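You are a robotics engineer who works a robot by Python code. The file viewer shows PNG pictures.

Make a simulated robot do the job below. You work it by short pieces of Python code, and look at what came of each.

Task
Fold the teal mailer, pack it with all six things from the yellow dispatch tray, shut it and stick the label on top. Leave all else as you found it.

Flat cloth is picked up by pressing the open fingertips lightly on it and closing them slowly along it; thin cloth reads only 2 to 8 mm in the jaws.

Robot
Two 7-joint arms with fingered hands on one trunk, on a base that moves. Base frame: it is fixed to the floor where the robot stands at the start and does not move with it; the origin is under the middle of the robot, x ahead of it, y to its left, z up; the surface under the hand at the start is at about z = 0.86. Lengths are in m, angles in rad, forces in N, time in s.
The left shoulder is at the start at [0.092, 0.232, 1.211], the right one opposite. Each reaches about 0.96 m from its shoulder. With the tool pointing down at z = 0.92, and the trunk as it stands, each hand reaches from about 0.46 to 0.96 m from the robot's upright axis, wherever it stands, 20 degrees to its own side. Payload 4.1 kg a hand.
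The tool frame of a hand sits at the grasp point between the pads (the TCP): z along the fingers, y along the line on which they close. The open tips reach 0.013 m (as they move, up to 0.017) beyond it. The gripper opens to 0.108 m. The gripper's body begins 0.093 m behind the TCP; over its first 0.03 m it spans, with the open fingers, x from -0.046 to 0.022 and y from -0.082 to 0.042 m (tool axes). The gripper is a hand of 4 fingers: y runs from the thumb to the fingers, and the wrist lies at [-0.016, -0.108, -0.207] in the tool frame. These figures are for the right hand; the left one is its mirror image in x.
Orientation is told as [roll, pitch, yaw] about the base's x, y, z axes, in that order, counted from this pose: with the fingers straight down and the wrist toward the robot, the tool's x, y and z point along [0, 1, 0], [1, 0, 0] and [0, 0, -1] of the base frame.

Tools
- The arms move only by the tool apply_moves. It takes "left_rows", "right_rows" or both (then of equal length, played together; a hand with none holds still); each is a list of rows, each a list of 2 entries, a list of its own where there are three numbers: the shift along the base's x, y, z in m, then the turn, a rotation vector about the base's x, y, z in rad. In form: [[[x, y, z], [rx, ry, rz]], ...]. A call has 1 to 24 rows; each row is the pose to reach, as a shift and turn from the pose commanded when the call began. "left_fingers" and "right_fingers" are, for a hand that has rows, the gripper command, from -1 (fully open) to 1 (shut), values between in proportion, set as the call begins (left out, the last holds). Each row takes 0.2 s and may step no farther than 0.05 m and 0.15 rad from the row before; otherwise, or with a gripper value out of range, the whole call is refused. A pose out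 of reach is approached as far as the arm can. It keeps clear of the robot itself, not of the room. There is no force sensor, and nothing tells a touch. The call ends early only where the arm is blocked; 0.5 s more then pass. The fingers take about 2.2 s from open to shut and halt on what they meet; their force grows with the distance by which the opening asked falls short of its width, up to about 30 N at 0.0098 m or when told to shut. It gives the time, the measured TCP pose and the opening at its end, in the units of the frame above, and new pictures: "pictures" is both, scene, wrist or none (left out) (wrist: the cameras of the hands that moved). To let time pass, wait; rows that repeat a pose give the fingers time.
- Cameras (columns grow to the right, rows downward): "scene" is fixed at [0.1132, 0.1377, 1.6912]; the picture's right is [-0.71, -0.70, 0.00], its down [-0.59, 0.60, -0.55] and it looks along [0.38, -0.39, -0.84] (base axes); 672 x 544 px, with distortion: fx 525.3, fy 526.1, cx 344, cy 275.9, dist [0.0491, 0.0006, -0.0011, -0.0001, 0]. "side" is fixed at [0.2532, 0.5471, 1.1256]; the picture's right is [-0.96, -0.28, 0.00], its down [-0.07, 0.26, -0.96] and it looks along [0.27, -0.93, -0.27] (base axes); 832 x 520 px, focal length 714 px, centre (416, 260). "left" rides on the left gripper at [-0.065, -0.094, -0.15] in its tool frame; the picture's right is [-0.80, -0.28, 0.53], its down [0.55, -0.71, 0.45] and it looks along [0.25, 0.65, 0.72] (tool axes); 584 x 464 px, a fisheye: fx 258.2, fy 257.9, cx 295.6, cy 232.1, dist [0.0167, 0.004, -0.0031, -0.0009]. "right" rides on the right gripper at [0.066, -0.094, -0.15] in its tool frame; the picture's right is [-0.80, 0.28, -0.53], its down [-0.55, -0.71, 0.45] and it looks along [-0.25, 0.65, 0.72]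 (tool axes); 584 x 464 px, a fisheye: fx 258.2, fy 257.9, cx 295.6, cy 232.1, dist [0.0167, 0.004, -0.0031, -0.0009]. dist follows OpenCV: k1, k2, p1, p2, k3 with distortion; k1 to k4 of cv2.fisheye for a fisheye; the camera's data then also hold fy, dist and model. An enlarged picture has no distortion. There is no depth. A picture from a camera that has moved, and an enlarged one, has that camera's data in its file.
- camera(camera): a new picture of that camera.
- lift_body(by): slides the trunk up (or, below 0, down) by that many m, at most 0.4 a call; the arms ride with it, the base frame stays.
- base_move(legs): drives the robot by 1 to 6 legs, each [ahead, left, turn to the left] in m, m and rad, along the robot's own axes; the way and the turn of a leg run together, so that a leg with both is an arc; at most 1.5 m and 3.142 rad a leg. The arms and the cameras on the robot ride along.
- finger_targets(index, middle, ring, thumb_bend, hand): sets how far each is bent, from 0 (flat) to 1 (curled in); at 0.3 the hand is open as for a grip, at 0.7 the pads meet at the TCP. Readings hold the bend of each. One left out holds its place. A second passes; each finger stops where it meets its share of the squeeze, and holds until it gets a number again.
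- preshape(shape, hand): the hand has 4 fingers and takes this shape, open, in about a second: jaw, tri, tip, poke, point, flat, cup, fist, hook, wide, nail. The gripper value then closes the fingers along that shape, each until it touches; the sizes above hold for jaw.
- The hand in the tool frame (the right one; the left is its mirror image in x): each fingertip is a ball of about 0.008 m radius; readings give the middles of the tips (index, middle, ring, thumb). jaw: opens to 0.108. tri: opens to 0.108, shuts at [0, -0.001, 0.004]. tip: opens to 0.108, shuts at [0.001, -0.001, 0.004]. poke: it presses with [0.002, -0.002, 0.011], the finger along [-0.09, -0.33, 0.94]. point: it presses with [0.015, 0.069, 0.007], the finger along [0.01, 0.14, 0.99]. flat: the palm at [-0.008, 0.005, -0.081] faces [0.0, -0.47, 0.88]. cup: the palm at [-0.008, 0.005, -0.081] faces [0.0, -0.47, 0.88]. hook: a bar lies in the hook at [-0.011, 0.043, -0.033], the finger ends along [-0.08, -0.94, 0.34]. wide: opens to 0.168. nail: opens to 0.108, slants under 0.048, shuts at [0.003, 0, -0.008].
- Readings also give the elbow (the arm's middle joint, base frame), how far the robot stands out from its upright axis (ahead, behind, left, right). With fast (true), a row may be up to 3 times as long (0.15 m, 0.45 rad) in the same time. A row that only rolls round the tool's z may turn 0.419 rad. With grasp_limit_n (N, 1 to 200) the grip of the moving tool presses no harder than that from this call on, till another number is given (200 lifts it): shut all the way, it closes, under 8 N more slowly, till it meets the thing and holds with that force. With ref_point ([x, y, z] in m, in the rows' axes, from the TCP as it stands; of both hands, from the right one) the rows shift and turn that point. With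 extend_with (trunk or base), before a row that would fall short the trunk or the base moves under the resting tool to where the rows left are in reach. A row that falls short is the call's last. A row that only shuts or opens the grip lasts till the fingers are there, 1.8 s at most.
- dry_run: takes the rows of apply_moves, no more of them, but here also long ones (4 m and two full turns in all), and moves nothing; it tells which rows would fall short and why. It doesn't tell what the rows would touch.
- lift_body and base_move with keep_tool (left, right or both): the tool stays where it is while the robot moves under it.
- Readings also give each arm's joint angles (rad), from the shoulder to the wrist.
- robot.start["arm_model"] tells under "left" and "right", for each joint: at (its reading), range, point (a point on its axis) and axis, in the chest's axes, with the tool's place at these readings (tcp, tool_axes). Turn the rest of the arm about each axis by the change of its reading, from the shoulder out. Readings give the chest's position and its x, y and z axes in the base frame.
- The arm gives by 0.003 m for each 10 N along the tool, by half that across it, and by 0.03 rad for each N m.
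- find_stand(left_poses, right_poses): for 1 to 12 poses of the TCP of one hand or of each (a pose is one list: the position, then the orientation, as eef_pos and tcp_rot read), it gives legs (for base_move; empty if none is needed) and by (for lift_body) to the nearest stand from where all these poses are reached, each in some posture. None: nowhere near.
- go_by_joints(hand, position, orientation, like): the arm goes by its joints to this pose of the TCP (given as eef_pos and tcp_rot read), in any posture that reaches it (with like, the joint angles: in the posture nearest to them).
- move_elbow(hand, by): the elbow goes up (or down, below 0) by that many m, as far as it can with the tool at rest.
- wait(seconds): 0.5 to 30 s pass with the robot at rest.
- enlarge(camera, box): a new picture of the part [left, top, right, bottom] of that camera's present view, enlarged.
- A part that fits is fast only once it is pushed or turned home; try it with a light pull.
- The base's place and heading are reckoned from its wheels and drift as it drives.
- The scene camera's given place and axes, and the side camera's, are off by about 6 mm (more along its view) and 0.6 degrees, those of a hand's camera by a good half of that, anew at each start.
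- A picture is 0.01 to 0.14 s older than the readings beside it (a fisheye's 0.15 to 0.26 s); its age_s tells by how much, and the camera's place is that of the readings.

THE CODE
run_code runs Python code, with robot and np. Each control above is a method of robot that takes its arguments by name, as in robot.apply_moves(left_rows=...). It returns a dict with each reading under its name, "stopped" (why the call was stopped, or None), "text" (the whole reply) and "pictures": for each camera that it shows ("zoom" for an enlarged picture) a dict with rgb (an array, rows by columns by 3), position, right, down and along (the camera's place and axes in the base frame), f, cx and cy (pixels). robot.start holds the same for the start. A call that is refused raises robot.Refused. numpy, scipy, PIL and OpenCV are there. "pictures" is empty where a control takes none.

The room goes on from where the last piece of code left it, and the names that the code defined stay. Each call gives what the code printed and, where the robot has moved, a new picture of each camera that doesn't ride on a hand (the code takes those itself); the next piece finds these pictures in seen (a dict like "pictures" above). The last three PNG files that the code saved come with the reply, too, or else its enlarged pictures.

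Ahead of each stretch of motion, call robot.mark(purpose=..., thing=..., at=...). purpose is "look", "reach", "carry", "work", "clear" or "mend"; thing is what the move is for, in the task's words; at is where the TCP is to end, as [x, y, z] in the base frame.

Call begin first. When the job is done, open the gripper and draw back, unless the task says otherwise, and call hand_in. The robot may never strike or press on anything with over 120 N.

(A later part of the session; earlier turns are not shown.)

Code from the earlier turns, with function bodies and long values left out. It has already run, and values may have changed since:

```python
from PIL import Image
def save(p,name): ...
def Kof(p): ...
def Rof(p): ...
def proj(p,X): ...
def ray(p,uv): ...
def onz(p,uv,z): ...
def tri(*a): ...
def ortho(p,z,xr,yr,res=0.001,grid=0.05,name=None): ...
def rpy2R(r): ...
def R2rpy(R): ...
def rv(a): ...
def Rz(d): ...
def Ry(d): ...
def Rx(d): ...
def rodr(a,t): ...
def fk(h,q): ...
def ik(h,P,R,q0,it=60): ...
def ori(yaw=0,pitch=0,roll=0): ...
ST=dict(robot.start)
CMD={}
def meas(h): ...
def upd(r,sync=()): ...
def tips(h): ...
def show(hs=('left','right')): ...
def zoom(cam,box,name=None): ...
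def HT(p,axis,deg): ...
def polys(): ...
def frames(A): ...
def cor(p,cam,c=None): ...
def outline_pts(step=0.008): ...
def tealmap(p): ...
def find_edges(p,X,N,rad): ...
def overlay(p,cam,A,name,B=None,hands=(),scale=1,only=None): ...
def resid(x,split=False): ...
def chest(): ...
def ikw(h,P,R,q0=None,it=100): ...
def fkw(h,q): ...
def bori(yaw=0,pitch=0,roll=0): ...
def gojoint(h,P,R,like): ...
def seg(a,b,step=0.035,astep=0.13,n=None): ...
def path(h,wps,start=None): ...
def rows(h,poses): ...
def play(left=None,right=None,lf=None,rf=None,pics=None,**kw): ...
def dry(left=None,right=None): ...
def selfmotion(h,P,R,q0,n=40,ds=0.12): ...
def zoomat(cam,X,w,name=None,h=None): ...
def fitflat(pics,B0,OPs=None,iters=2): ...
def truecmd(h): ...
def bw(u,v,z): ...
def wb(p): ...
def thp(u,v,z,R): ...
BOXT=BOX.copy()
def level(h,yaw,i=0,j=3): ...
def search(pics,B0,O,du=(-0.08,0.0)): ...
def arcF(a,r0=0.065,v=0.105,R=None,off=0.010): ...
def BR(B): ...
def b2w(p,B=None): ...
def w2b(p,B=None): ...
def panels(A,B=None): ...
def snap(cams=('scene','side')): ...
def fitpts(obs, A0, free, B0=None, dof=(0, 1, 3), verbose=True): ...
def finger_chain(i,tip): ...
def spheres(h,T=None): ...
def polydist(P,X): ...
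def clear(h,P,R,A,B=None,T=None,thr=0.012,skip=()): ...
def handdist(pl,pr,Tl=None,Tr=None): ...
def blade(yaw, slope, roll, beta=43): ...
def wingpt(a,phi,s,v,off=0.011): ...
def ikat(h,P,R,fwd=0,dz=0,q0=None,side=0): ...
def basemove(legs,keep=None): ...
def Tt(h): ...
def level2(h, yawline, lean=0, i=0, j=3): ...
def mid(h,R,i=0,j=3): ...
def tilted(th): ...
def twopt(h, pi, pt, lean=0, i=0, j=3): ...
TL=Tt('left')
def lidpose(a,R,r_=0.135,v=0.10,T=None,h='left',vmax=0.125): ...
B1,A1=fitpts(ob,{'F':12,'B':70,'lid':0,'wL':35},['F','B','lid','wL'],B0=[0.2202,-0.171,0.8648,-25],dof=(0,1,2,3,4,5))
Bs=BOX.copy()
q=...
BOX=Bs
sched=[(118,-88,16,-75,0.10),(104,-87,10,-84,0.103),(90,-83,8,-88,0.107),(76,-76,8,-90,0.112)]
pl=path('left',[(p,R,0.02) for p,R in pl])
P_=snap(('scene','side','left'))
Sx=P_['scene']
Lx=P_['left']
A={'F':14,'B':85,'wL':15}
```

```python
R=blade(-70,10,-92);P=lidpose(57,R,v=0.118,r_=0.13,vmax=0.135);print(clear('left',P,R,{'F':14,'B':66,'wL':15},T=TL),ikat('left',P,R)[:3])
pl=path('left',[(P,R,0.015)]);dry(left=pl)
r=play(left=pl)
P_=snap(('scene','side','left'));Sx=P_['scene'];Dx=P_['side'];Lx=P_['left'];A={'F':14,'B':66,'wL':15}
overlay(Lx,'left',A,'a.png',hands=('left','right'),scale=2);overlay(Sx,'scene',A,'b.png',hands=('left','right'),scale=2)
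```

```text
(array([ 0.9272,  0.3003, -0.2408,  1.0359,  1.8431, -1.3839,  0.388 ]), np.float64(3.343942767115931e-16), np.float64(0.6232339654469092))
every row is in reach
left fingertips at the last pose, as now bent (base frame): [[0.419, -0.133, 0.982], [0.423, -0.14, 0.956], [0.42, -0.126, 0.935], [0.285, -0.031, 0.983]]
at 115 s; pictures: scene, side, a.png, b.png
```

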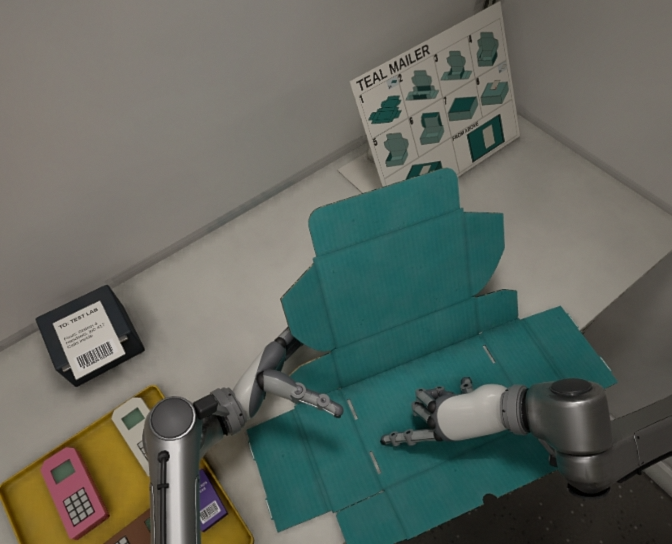

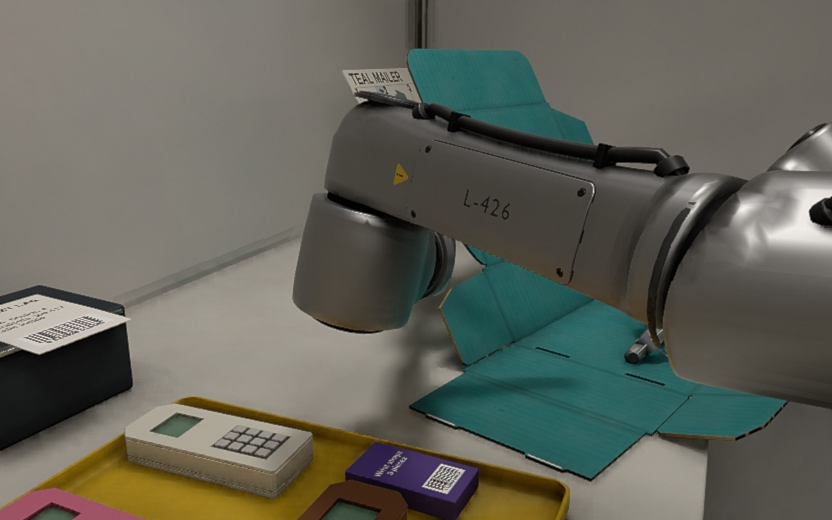

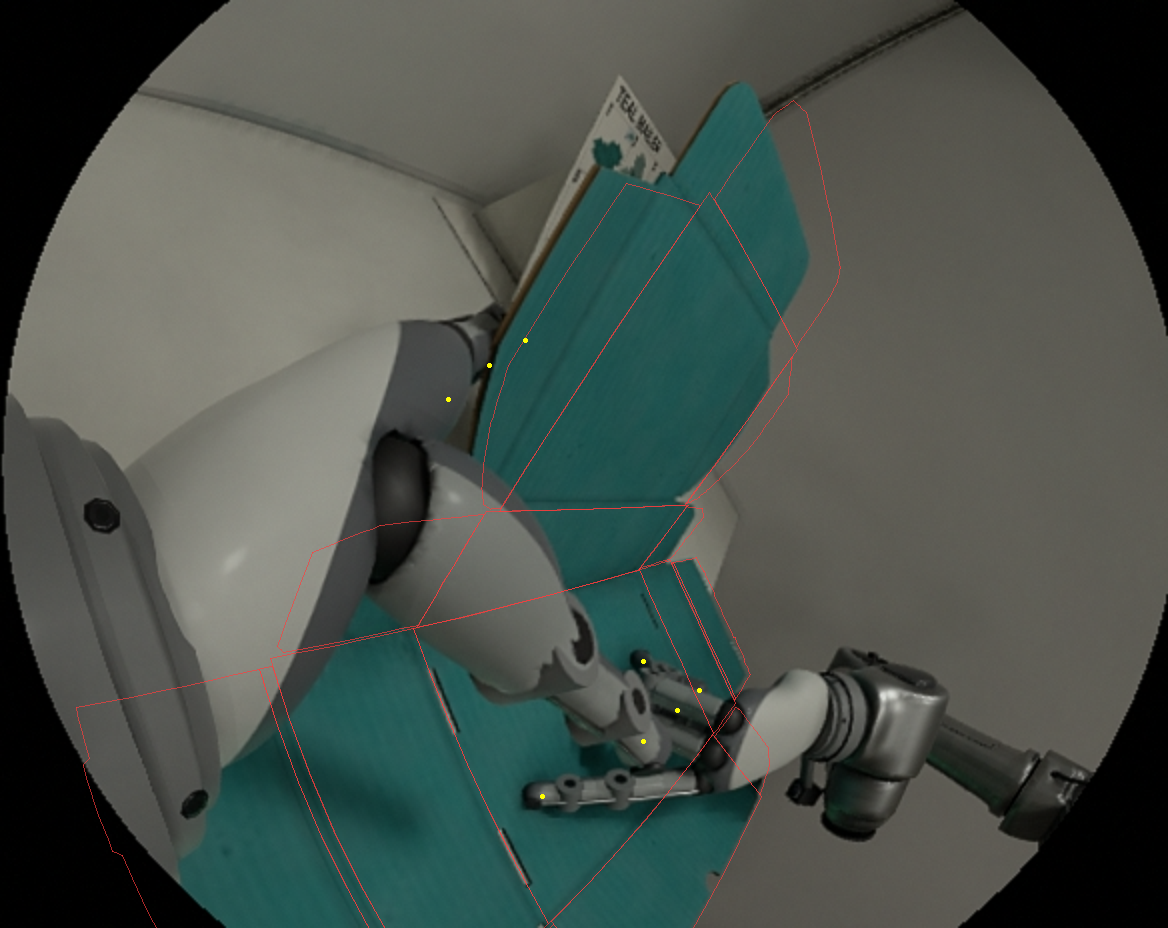

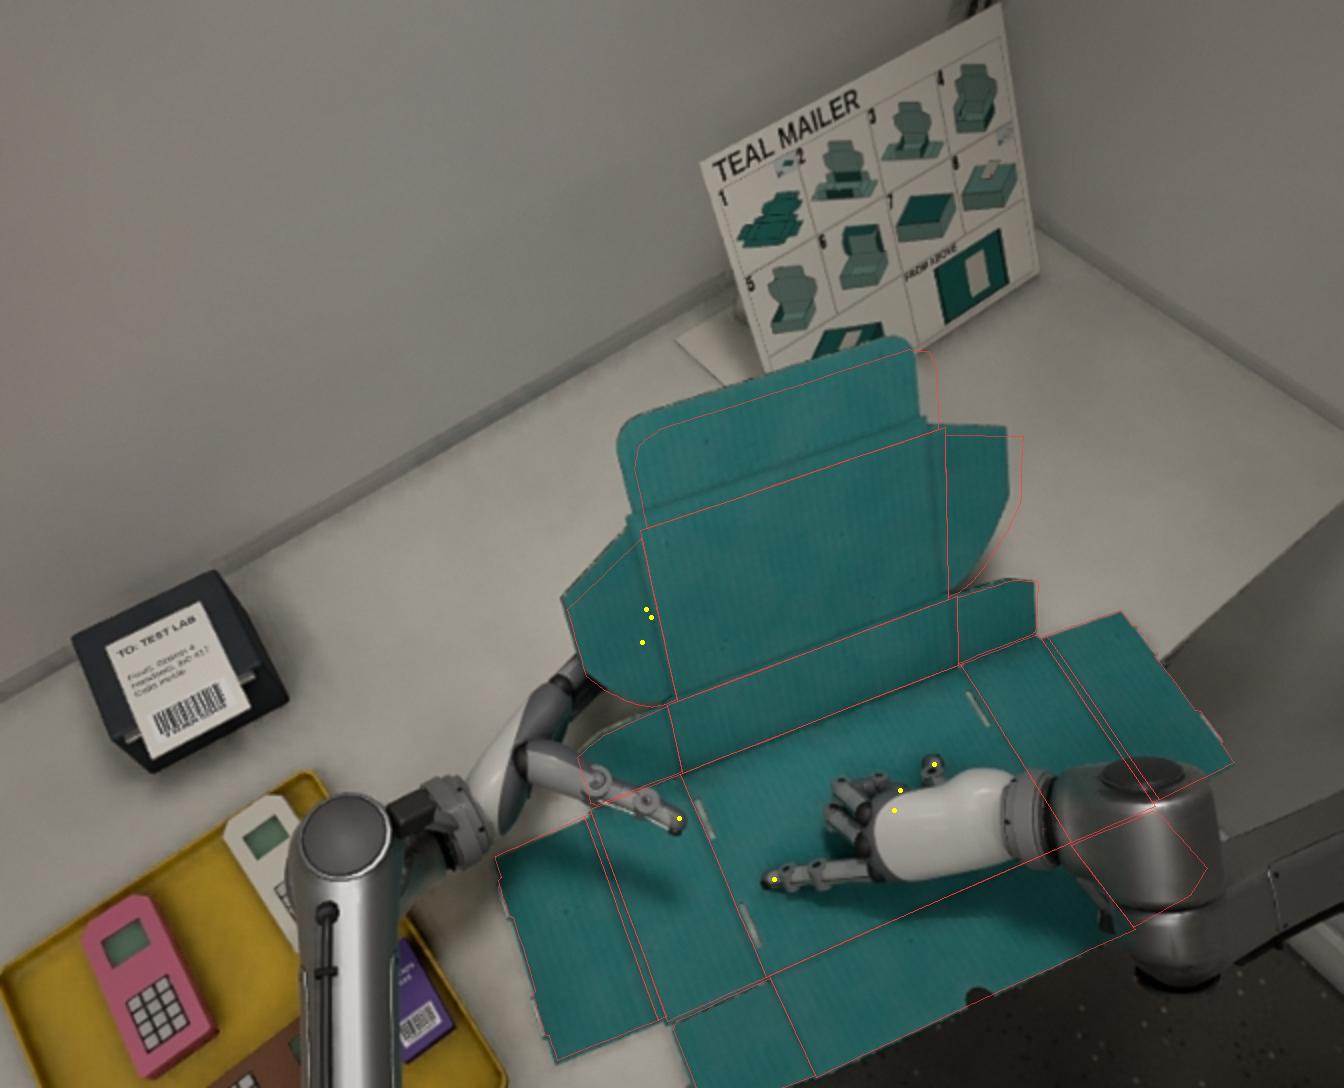

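```python
R=blade(-66,14,-92);P=lidpose(36,R,v=0.13,r_=0.135,vmax=0.145);print(clear('left',P,R,{'F':14,'B':46,'wL':12},T=TL),ikat('left',P,R)[:3],wb(P+R@TL[2]))
pl=path('left',[(P,R,0.014)])
r=play(left=pl)
P_=snap(('scene','side','left'));Sx=P_['scene'];Dx=P_['side'];Lx=P_['left'];A={'F':14,'B':48,'wL':12}
overlay(Lx,'left',A,'a.png',hands=('left','right'),scale=2);overlay(Sx,'scene',A,'b.png',hands=('left','right'),scale=2)
```

```text
(array([ 1.0058,  0.2464, -0.2304,  0.807 ,  1.7522, -1.3565,  0.2844]), np.float64(3.291232387250753e-16), np.float64(0.6478562373623509)) [0.2055 0.1422 0.0313]
at 116 s; pictures: scene, side, a.png, b.png
```

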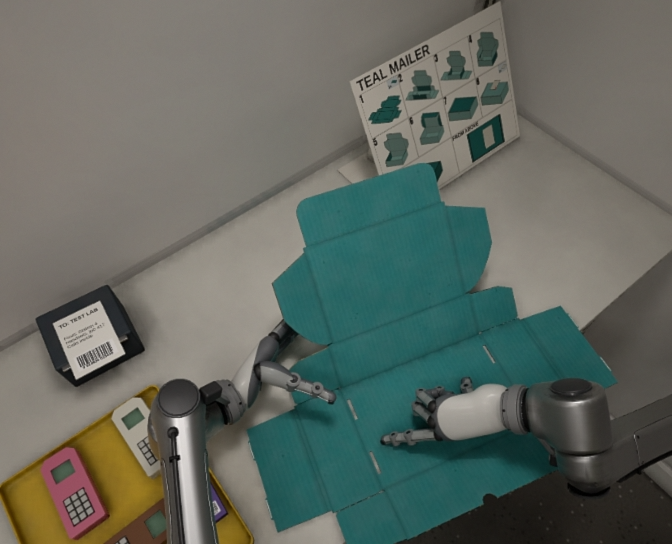

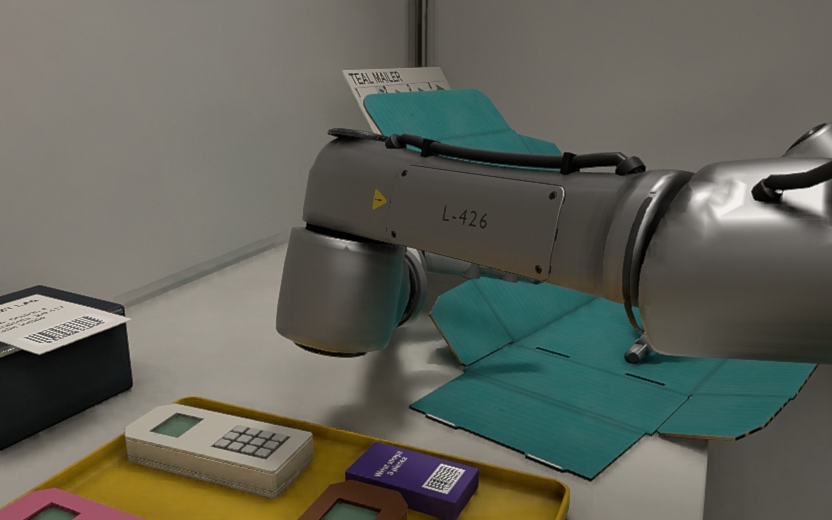

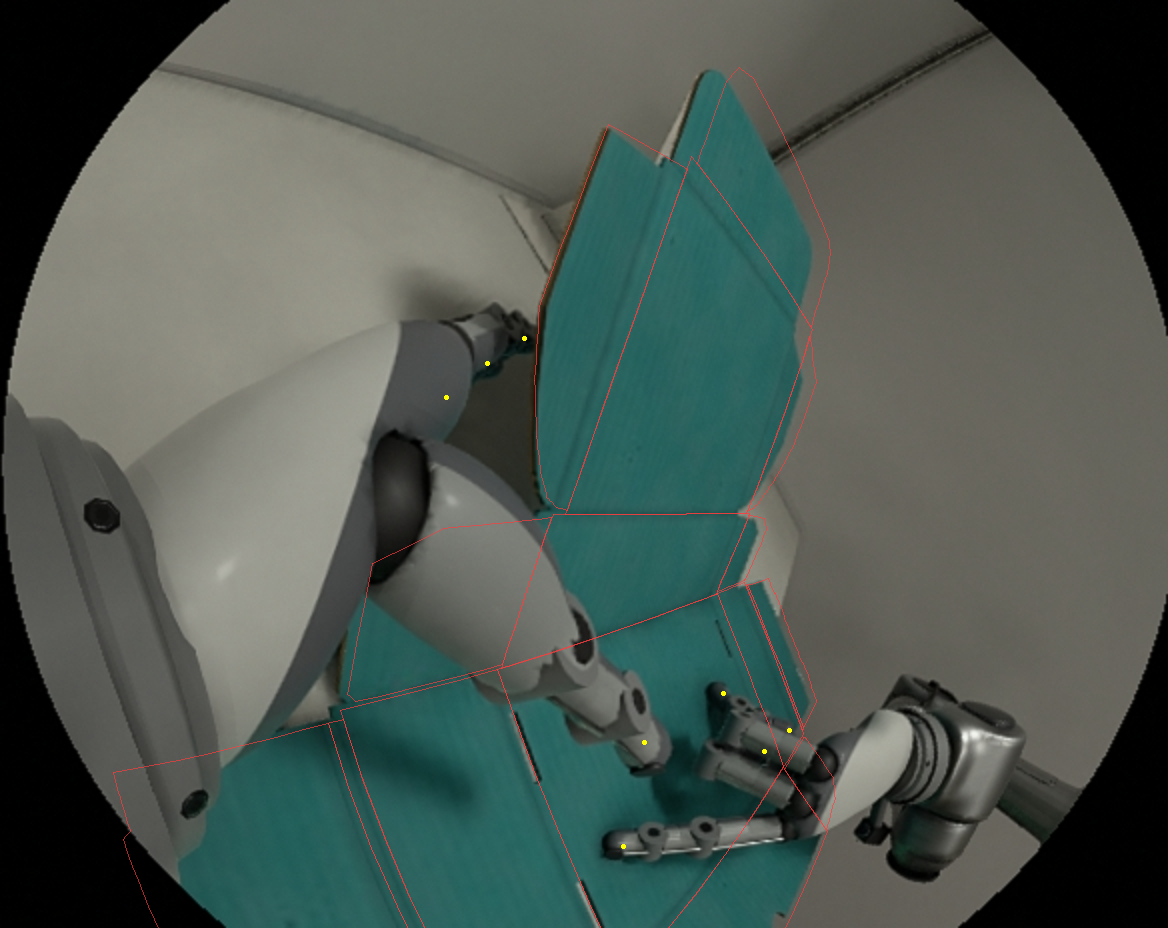

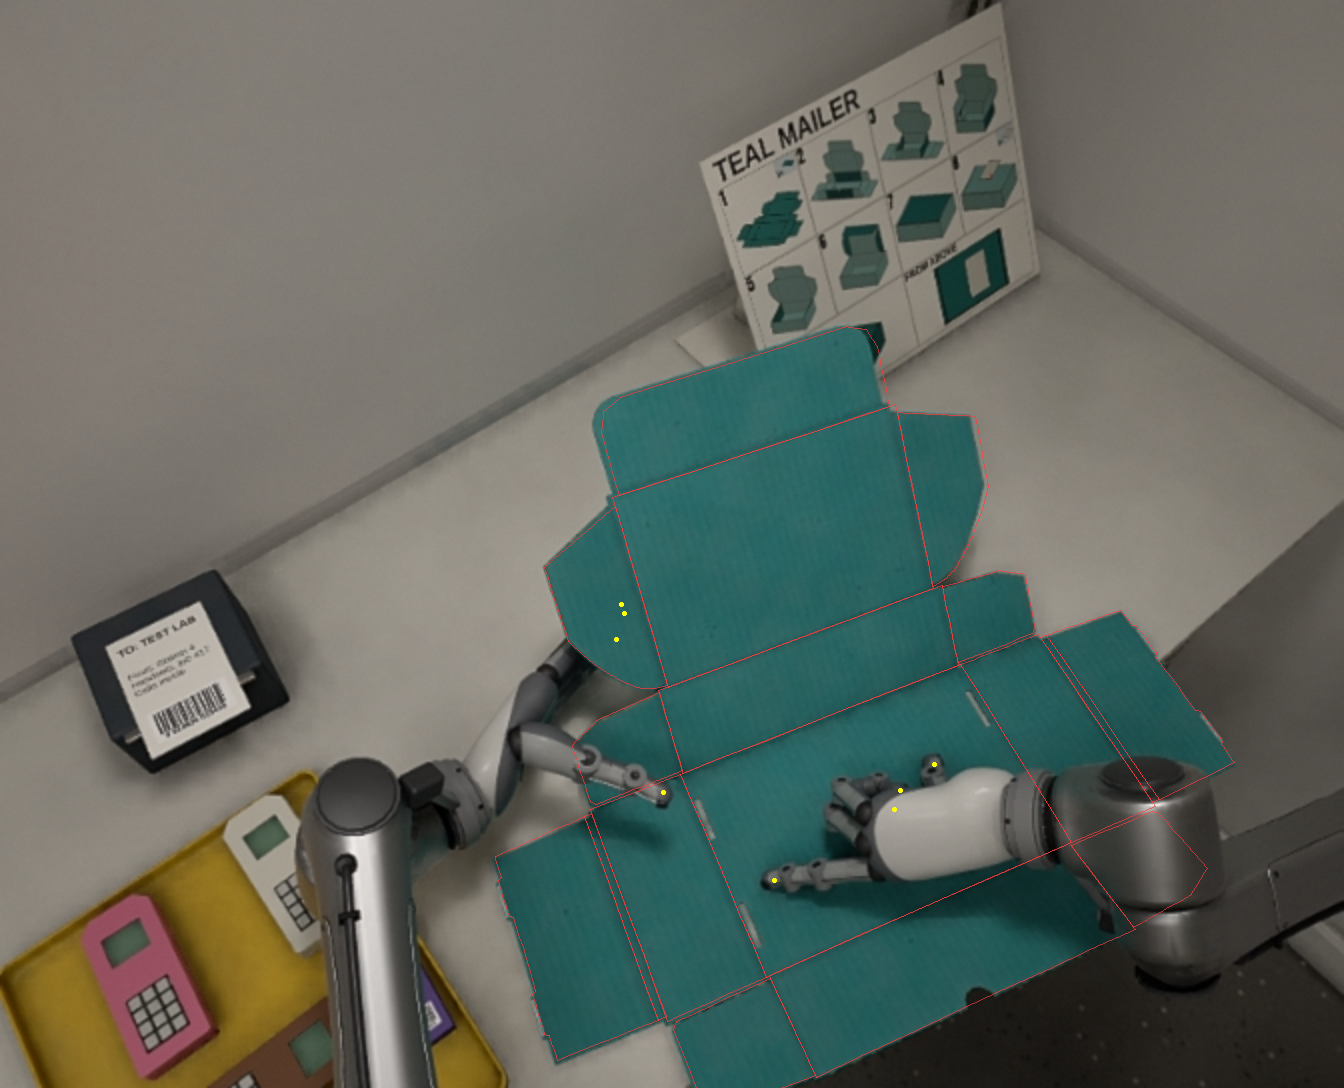

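```python
BOX=np.array([0.2085,-0.1745,0.8648,-23.8])
ob=[(Dx,'side','iL',10,(409.5,405)),(Dx,'side','iL',1,(590.5,479)),(Sx,'scene','iL',1,(278.5,530)),(Sx,'scene','iR',1,(616,381)),(Sx,'scene','iR',10,(560,306)),(Sx,'scene','wR',1,(484.5,208)),(Sx,'scene','wL',1,(272.5,283)),(Sx,'scene','lid',2,(304,248)),(Lx,'left','wL',1,(304.5,63.5)),(Lx,'left','lid',2,(333,79)),(Dx,'side','eFL',3,(735,437)),(Dx,'side','eBL',3,(429,314))]
B1,A1=fitpts(ob,{'F':16,'B':46,'lid':0,'wL':15},['F','B','lid','wL']);BOX=B1[:4].copy()
def arcposes(sched):
    out=[];q=None
    for a,y,s_,ro,v,r_ in sched:
        R=blade(y,s_,ro);P=lidpose(a,R,v=v,r_=r_,vmax=max(0.125,v+0.012));out.append((P,R));q,e,m,pts=ikat('left',P,R,q0=q)
        print(a,wb(P+R@TL[1]),round(e,3),round(m,2),'elbow',w2b(pts[3],BOXT).round(2),clear('left',P,R,{'F':16,'B':a,'wL':15},T=TL,thr=0.006))
    return out
up1=arcposes([(48,-68,12,-92,0.112,0.133),(62,-73,10,-92,0.106,0.13),(76,-78,8,-90,0.103,0.13),(90,-84,8,-88,0.10,0.128),(104,-87,11,-86,0.10,0.126),(117,-88,16,-84,0.10,0.123),(129,-88,20,-84,0.098,0.12)])
up2=arcposes([(141,-88,25,-85,0.096,0.116),(153,-88,30,-86,0.094,0.112),(164,-88,34,-87,0.092,0.108),(174,-88,36,-88,0.09,0.105)])
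ub=Rz(BOX[3])[:,0];vb=Rz(BOX[3])[:,1];p0,R0r=CMD['right']
out=path('right',[(p0+[0,0,0.016]-0.012*ub,None,0.008),(p0+[0,0,0.03]-0.05*ub-0.33*vb,None,0.045)])
for p,R in out: print(clear('right',p,R,{'F':16,'B':129,'wL':15},thr=0.004),'|',w2b(ikat('right',p,R)[3][3],BOXT).round(2))
print([clear('right',*out[-1],{'F':16,'B':a},thr=0.02) for a in(140,155,175)]);dry(right=out)
```

```text
[  0.2073  -0.1732   0.8648 -23.7882   0.       0.    ] {'F': 16.3, 'B': 45.7, 'lid': -1.2, 'wL': 19.9} [-0.2  0.1  0.2 -1.  -0.4  1.1  1.2  0.7  0.2 -0.6 -0.5  0.   0.3 -0.3  0.1  0.2 -0.1  0.3  0.1 -0.9 -0.1  0.  -0.  -0.7]
48 [0.1978 0.112  0.0804] 0.0 0.66 elbow [-0.33  0.41  0.13] wL/idx1:-8 wL/idx2:2 wL/idx3:4 lid/idx3:4 lid/idxT:5
62 [0.1703 0.106  0.1049] 0.0 0.59 elbow [-0.33  0.42  0.13] wL/idx1:-8 wL/palm:-1 wL/idx3:4 lid/idxT:4 lid/idx3:4
76 [0.1383 0.103  0.1237] 0.0 0.52 elbow [-0.34  0.43  0.13] wL/idx1:-2 wL/palm:-1 wL/idx3:5 lid/idxT:4 lid/idx3:5
90 [0.1017 0.1    0.131 ] 0.0 0.45 elbow [-0.34  0.45  0.13] wL/palm:5 wL/idx1:6 lid/idxT:4 lid/ringT:5
104 [0.0729 0.1    0.1298] 0.0 0.44 elbow [-0.35  0.47  0.14] wL/ringT:5 wL/ring3:6 lid/ringT:3 lid/ring3:6
117 [0.0487 0.1    0.1226] 0.0 0.48 elbow [-0.35  0.5   0.14] wL/ringT:4 lid/ringT:3
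129 [0.0288 0.098  0.1119] 0.0 0.52 elbow [-0.36  0.52  0.14] wL/ringT:4 lid/ringT:2
141 [0.0115 0.096  0.0966] 0.0 0.57 elbow [-0.37  0.54  0.15] wL/ringT:4 lid/ringT:2
153 [-0.0026  0.094   0.0778] 0.0 0.62 elbow [-0.37  0.55  0.16] wL/ringT:4 lid/ringT:2
164 [-0.0116  0.092   0.058 ] 0.0 0.66 elbow [-0.37  0.56  0.17] wL/ringT:4 lid/ringT:1
174 [-0.0168  0.09    0.0393] 0.0 0.69 elbow [-0.38  0.56  0.17] wL/ringT:5 lid/ringT:1
base/idxT:-8 base/thT:-4 base/idx3:0 T/wrist:4 table/idxT:-4 | [-0.44 -0.37  0.11]
base/idxT:-3 base/thT:2 T/wrist:4 table/idxT:2 | [-0.44 -0.37  0.12]
base/idxT:2 T/wrist:3 | [-0.44 -0.37  0.12]
 | [-0.46 -0.41  0.15]
 | [-0.49 -0.44  0.19]
 | [-0.52 -0.47  0.23]
 | [-0.55 -0.49  0.27]
 | [-0.58 -0.5   0.3 ]
 | [-0.62 -0.5   0.33]
 | [-0.66 -0.51  0.33]
 | [-0.71 -0.5   0.33]
['iR/idxT:16', 'iR/idxT:16', 'iR/idxT:16']
every row is in reach
right fingertips at the last pose, as now bent (base frame): [[0.048, -0.358, 0.89], [0.011, -0.45, 0.935], [0.016, -0.457, 0.953], [0.016, -0.52, 0.894]]
at 116 s; pictures: scene, side
```

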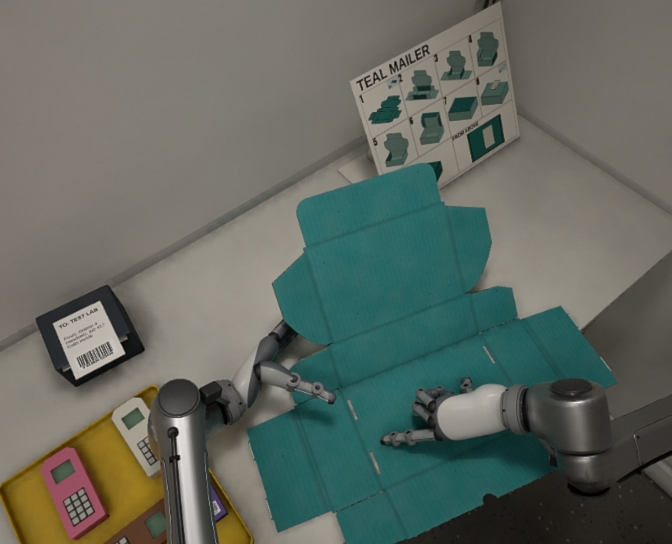

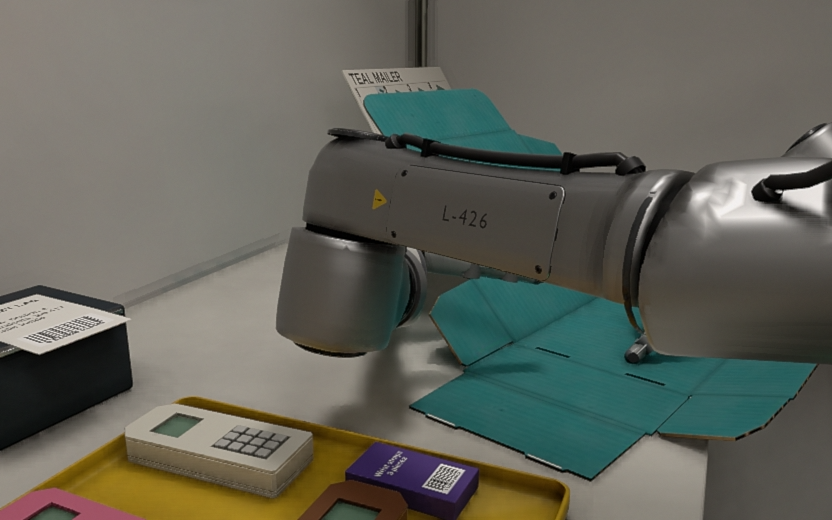

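```python
robot.mark(purpose='work',thing='back wall of the teal mailer (crease it flat)',at=list(up2[-1][0]))
r=play(left=path('left',[(p,R,0.022) for p,R in up1]))
r=play(right=out[:3])
show()
P_=snap(('scene','side','left'));Sx=P_['scene'];Dx=P_['side'];Lx=P_['left'];A={'F':16,'B':129,'wL':20}
overlay(Sx,'scene',A,'b.png',hands=('left','right'),scale=2)
```

```text
left pos [0.204, -0.0053, 0.9927] rot [-71.2   9.2 -64. ] open 0.1536 fingers [0.0, 0.0, 0.0, 0.3] q [1.011, 0.766, -0.826, 1.492, 2.356, -1.26, 0.234] elbow [0.0786, 0.3968, 1.0803]
   err mm [ 1.1 -0.6 -1.8] deg [-0.  -0.1  0.3]
right pos [0.2061, -0.1677, 0.877] rot [-42.   -3.   66.6] open 0.1481 fingers [0.06, 0.93, 0.95, 0.15] q [0.511, 0.808, -0.949, 2.276, 0.182, -1.047, -0.056] elbow [-0.142, -0.4974, 0.9563]
   err mm [-0.   0.5 -0. ] deg [ 0.1 -0.1  0.1]
at 121 s; pictures: scene, side, b.png
```

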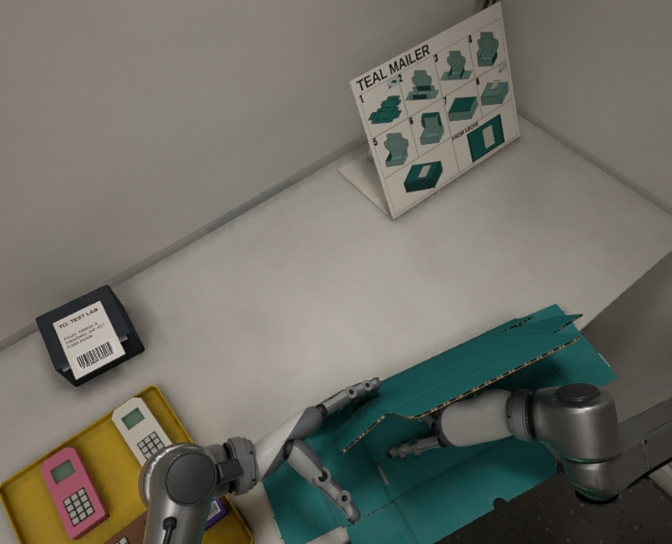

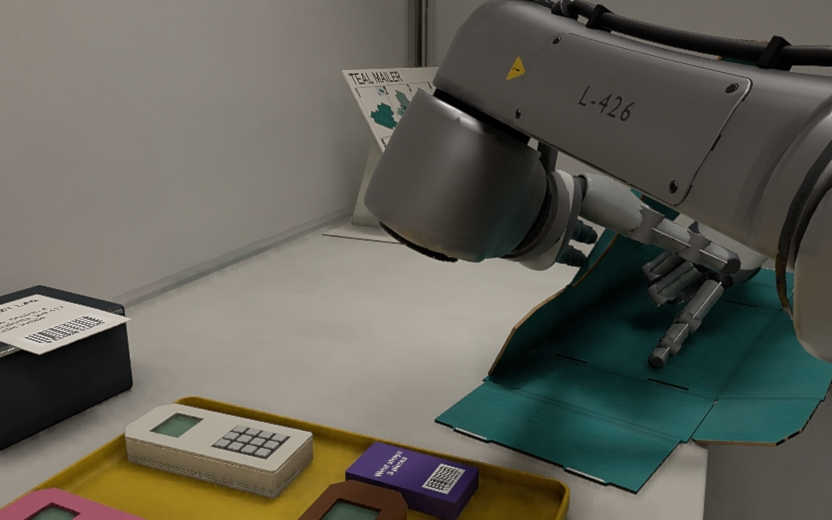

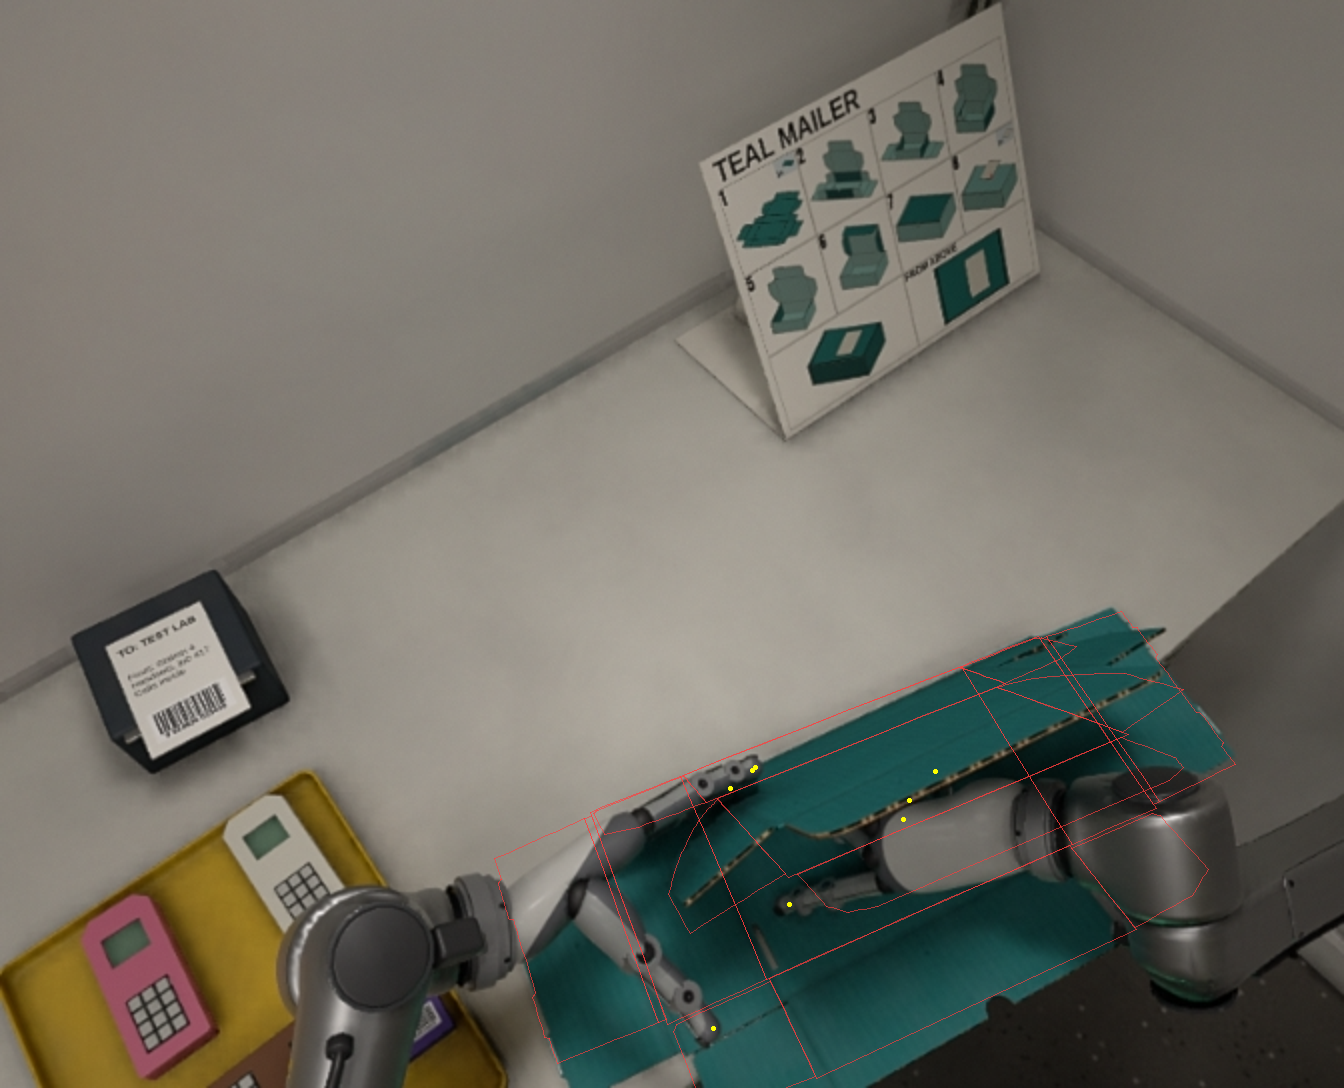

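```python
S_a=snap(('scene',))['scene']
robot.mark(purpose='mend',thing='base of the teal mailer (hold it down)',at=list(CMD['right'][0]+[0,0,-0.012]))
r=play(right=path('right',[(CMD['right'][0]+[0,0,-0.013]+0.004*ub,None,0.007)]))
show();print(ST['time_s'])
P_=snap(('scene','side','left'));Sx2=P_['scene'];Dx2=P_['side'];Lx2=P_['left']
im=np.concatenate([x['rgb'][280:544,230:650] for x in (Sx,S_a,Sx2)],0);Image.fromarray(im).resize((840,1584),Image.BICUBIC).save('a.png')
Image.fromarray(Lx2['rgb']).resize((1168,928),Image.BICUBIC).save('b.png')
```

```text
left pos [0.2028, -0.0061, 0.993] rot [-71.1   9.2 -64.1] open 0.1536 fingers [0.0, 0.0, 0.0, 0.3] q [1.011, 0.764, -0.826, 1.489, 2.354, -1.262, 0.232] elbow [0.082, 0.3985, 1.0782]
   err mm [-0.1 -1.4 -1.5] deg [-0.  -0.2  0.2]
right pos [0.209, -0.1679, 0.8695] rot [-41.5  -4.5  66.6] open 0.1549 fingers [0.02, 0.93, 0.95, 0.15] q [0.492, 0.806, -0.941, 2.253, 0.178, -0.998, -0.056] elbow [-0.1502, -0.4949, 0.9537]
   err mm [-0.8  1.9  5.5] deg [ 1.7 -0.2  0.1]
121.6
at 122 s; pictures: scene, side, a.png, b.png
```

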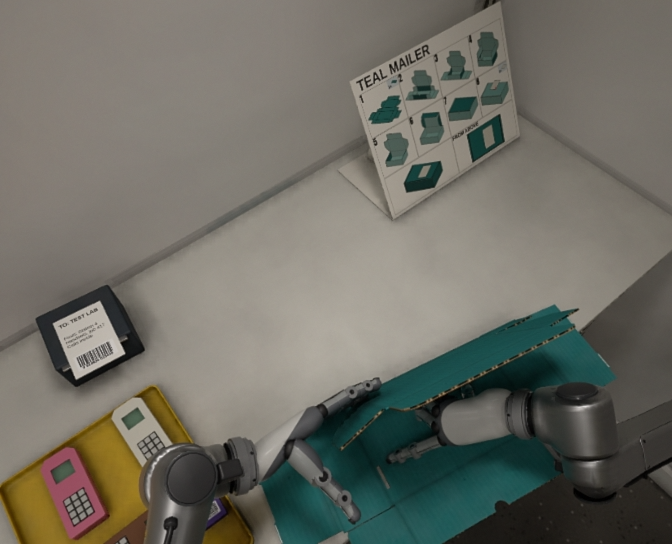

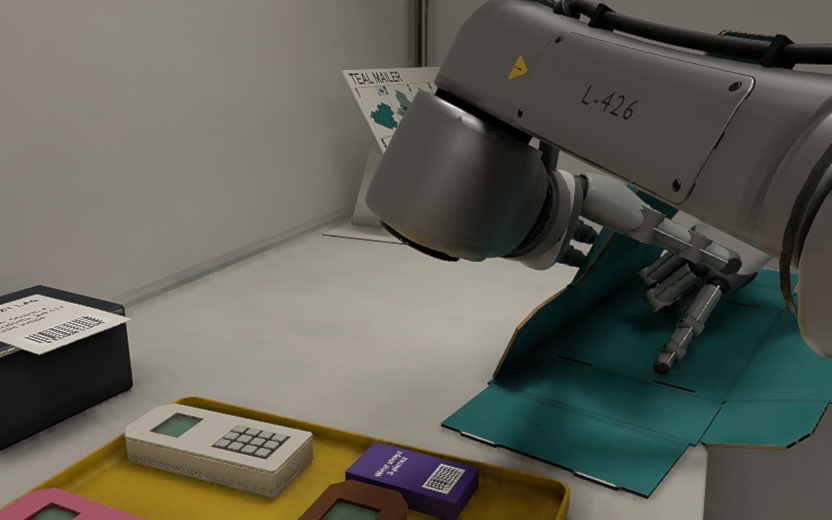

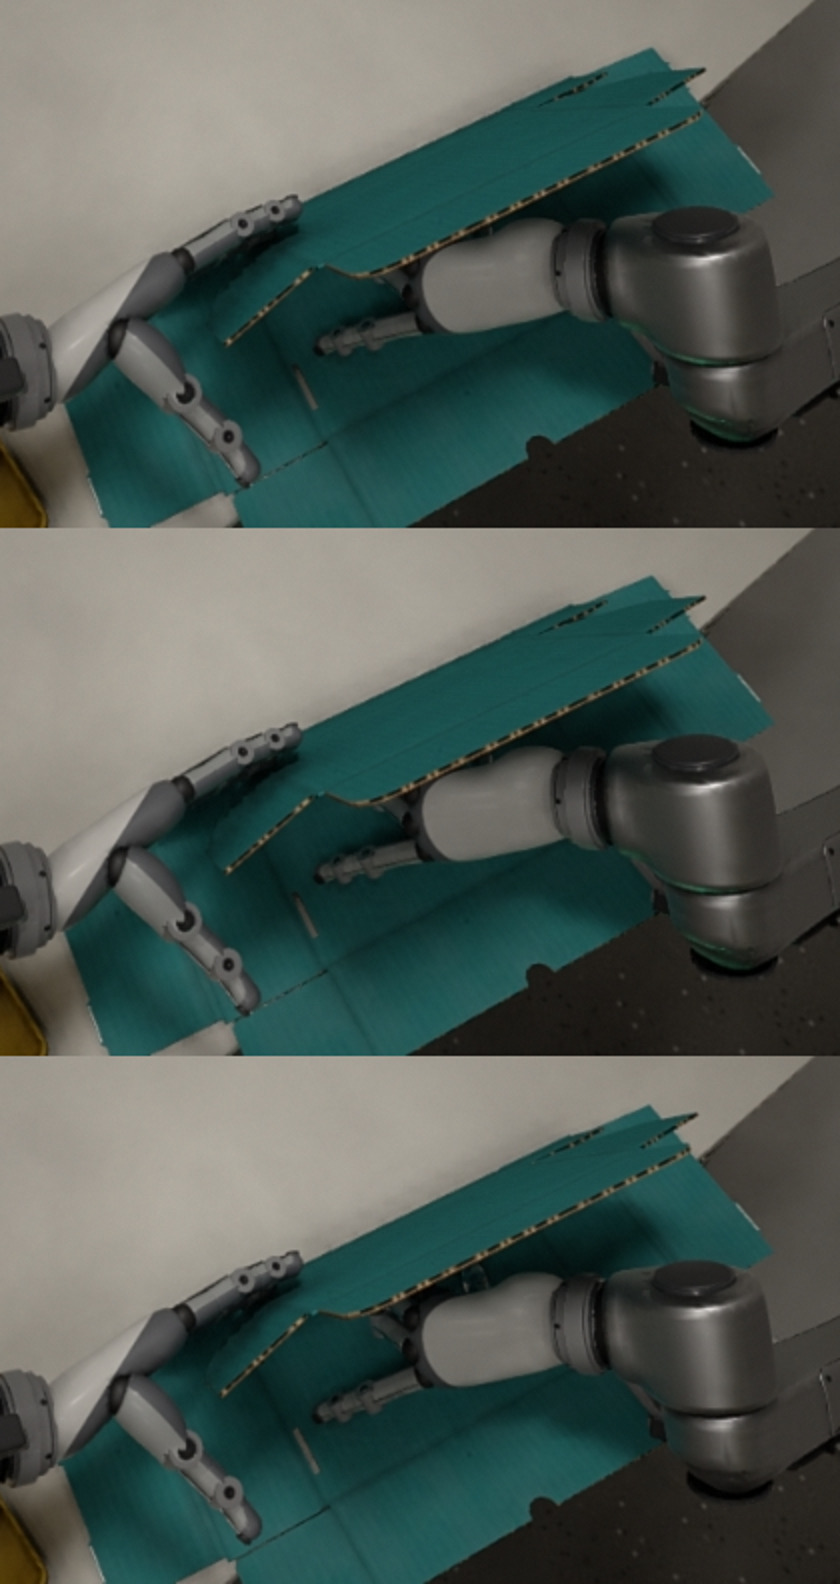

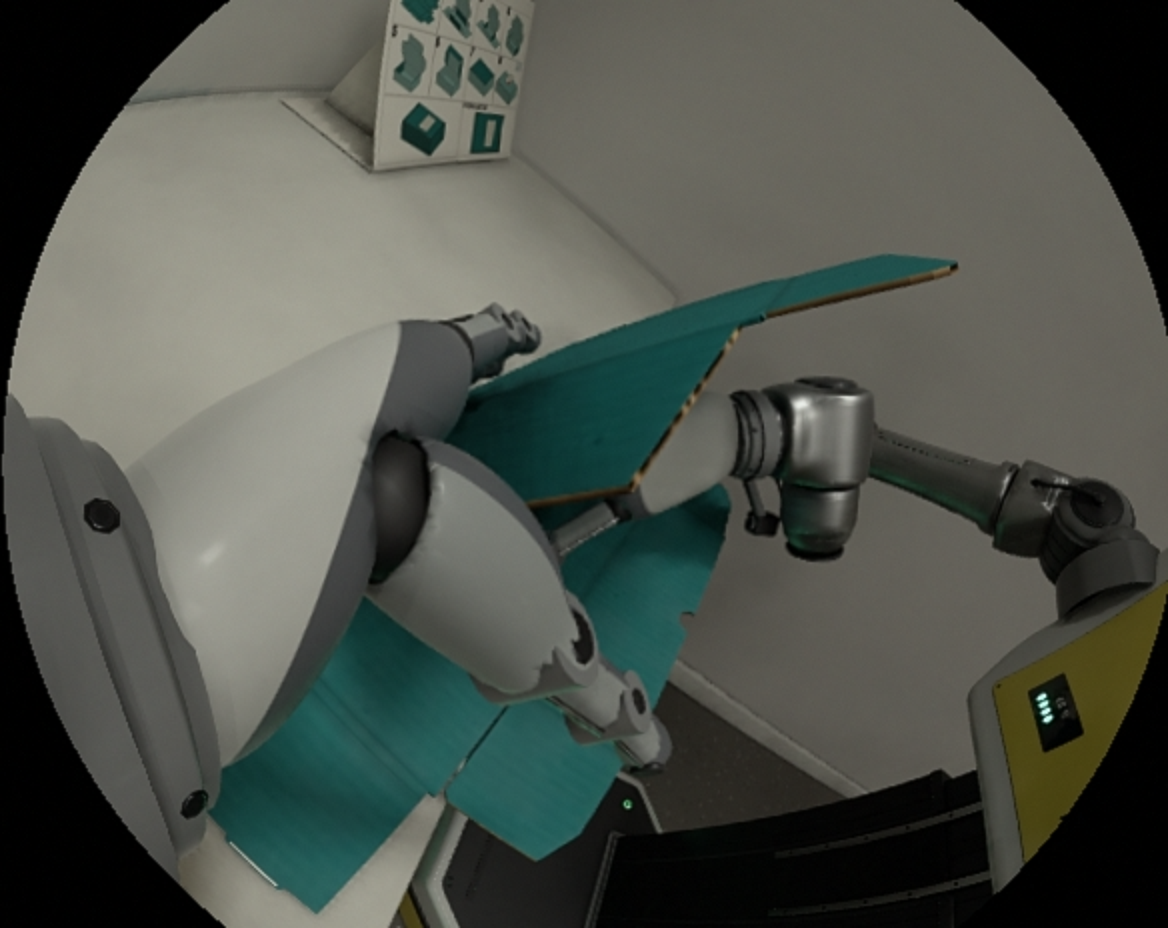

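```python
Sx,Dx,Lx=Sx2,Dx2,Lx2
ob=[(Dx,'side','iL',10,(441.5,423.5)),(Dx,'side','iL',1,(647.5,495)),(Sx,'scene','iR',1,(615.5,378)),(Sx,'scene','iR',10,(555,304.5)),(Sx,'scene','wR',1,(578,309)),(Sx,'scene','wL',1,(341,449)),(Lx,'left','wL',1,(317,243)),(Lx,'left','iL',1,(158.5,455.5)),(Lx,'left','eFL',3,(268.5,429.5)),(Dx,'side','eFL',3,(786,446)),(Dx,'side','eBL',3,(517,328))]
B1,A1=fitpts(ob,{'F':16,'B':115,'lid':0,'wL':20},['F','B','lid','wL']);BOX=B1[:4].copy()
print(w2b(BOX[:3],BOXT),wb(tips('right')),wb(tips('left')),ST['right_fingertips'])
print(clear('left',*meas('left'),A1),'|',clear('right',*meas('right'),A1,thr=0.05,skip=('base','F','eFR','oR','oL')))
overlay(Sx,'scene',A1,'b.png',hands=('left','right'),scale=2)
```

```text
[  0.1945  -0.1665   0.8648 -19.8234   0.       0.    ] {'F': 15.3, 'B': 115.2, 'lid': -1.7, 'wL': 24.0} [-1.2 -1.  -1.8 -0.5  1.1 -0.2  0.  -0.3  0.1 -0.5  2.2  0.4 -0.4  0.   0.4  0.7  1.6  0.3 -1.3  0.9  0.4  0.1]
[-0.1621  0.0117 -0.    ] [[-0.028   0.1033  0.0076]
 [-0.0127 -0.0019  0.0538]
 [-0.0058 -0.0078  0.0712]
 [ 0.0159 -0.0622  0.0096]] [[ 0.0436  0.0949  0.1372]
 [ 0.0508  0.0919  0.1112]
 [ 0.0518  0.1092  0.0918]
 [-0.09    0.1968  0.1355]] [[0.0424, 0.0964, -0.0249], [-0.0098, -0.0037, -0.051], [-0.027, -0.0078, -0.0595], [-0.0079, -0.0653, 0.0]]
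B/ringT:10 wL/ring3:3 wL/ring2:6 wL/ringT:6 lid/ringT:-1 lid/ring3:2 lid/midT:6 | B/ring1:34 B/ring2:34 B/ring3:38 lid/ring1:33 lid/ring2:33 lid/ring3:38 table/idxT:0
at 122 s; pictures: b.png
```

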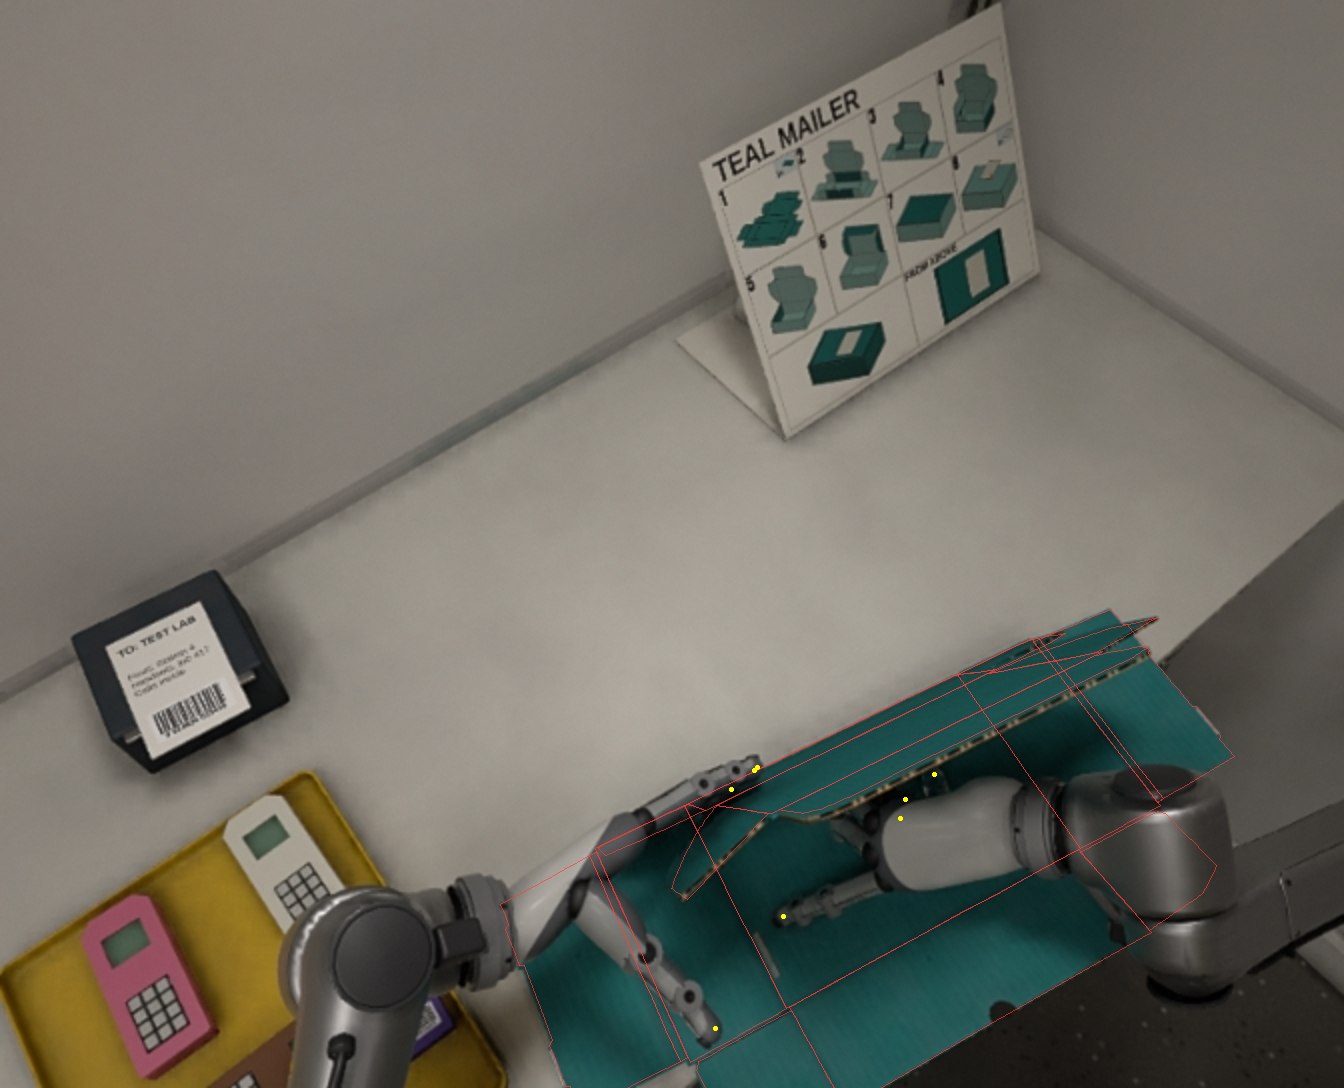

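```python
import inspect
show()
print(BOX)
```

```text
left pos [0.2028, -0.0061, 0.993] rot [-71.1   9.2 -64.1] open 0.1536 fingers [0.0, 0.0, 0.0, 0.3] q [1.011, 0.764, -0.826, 1.489, 2.354, -1.262, 0.232] elbow [0.082, 0.3985, 1.0782]
   err mm [-0.1 -1.4 -1.5] deg [-0.  -0.2  0.2]
right pos [0.209, -0.1679, 0.8695] rot [-41.5  -4.5  66.6] open 0.1549 fingers [0.02, 0.93, 0.95, 0.15] q [0.492, 0.806, -0.941, 2.253, 0.178, -0.998, -0.056] elbow [-0.1502, -0.4949, 0.9537]
   err mm [-0.8  1.9  5.5] deg [ 1.7 -0.2  0.1]
[  0.1945  -0.1665   0.8648 -19.8234]
at 122 s; pictures: none, as the robot has not moved
```

```python
S_=snap(('scene','side','left','right'))
A_={'F':15,'B':115,'wL':24}
overlay(S_['scene'],'scene',A_,'a.png',hands=('left','right'),scale=2)
overlay(S_['side'],'side',A_,'b.png',hands=('left','right'),scale=1)
I=Image.new('RGB',(1168,464));I.paste(Image.fromarray(S_['left']['rgb']),(0,0));I.paste(Image.fromarray(S_['right']['rgb']),(584,0));I.save('c.png')
```

```text
at 122 s; pictures: a.png, b.png, c.png
```

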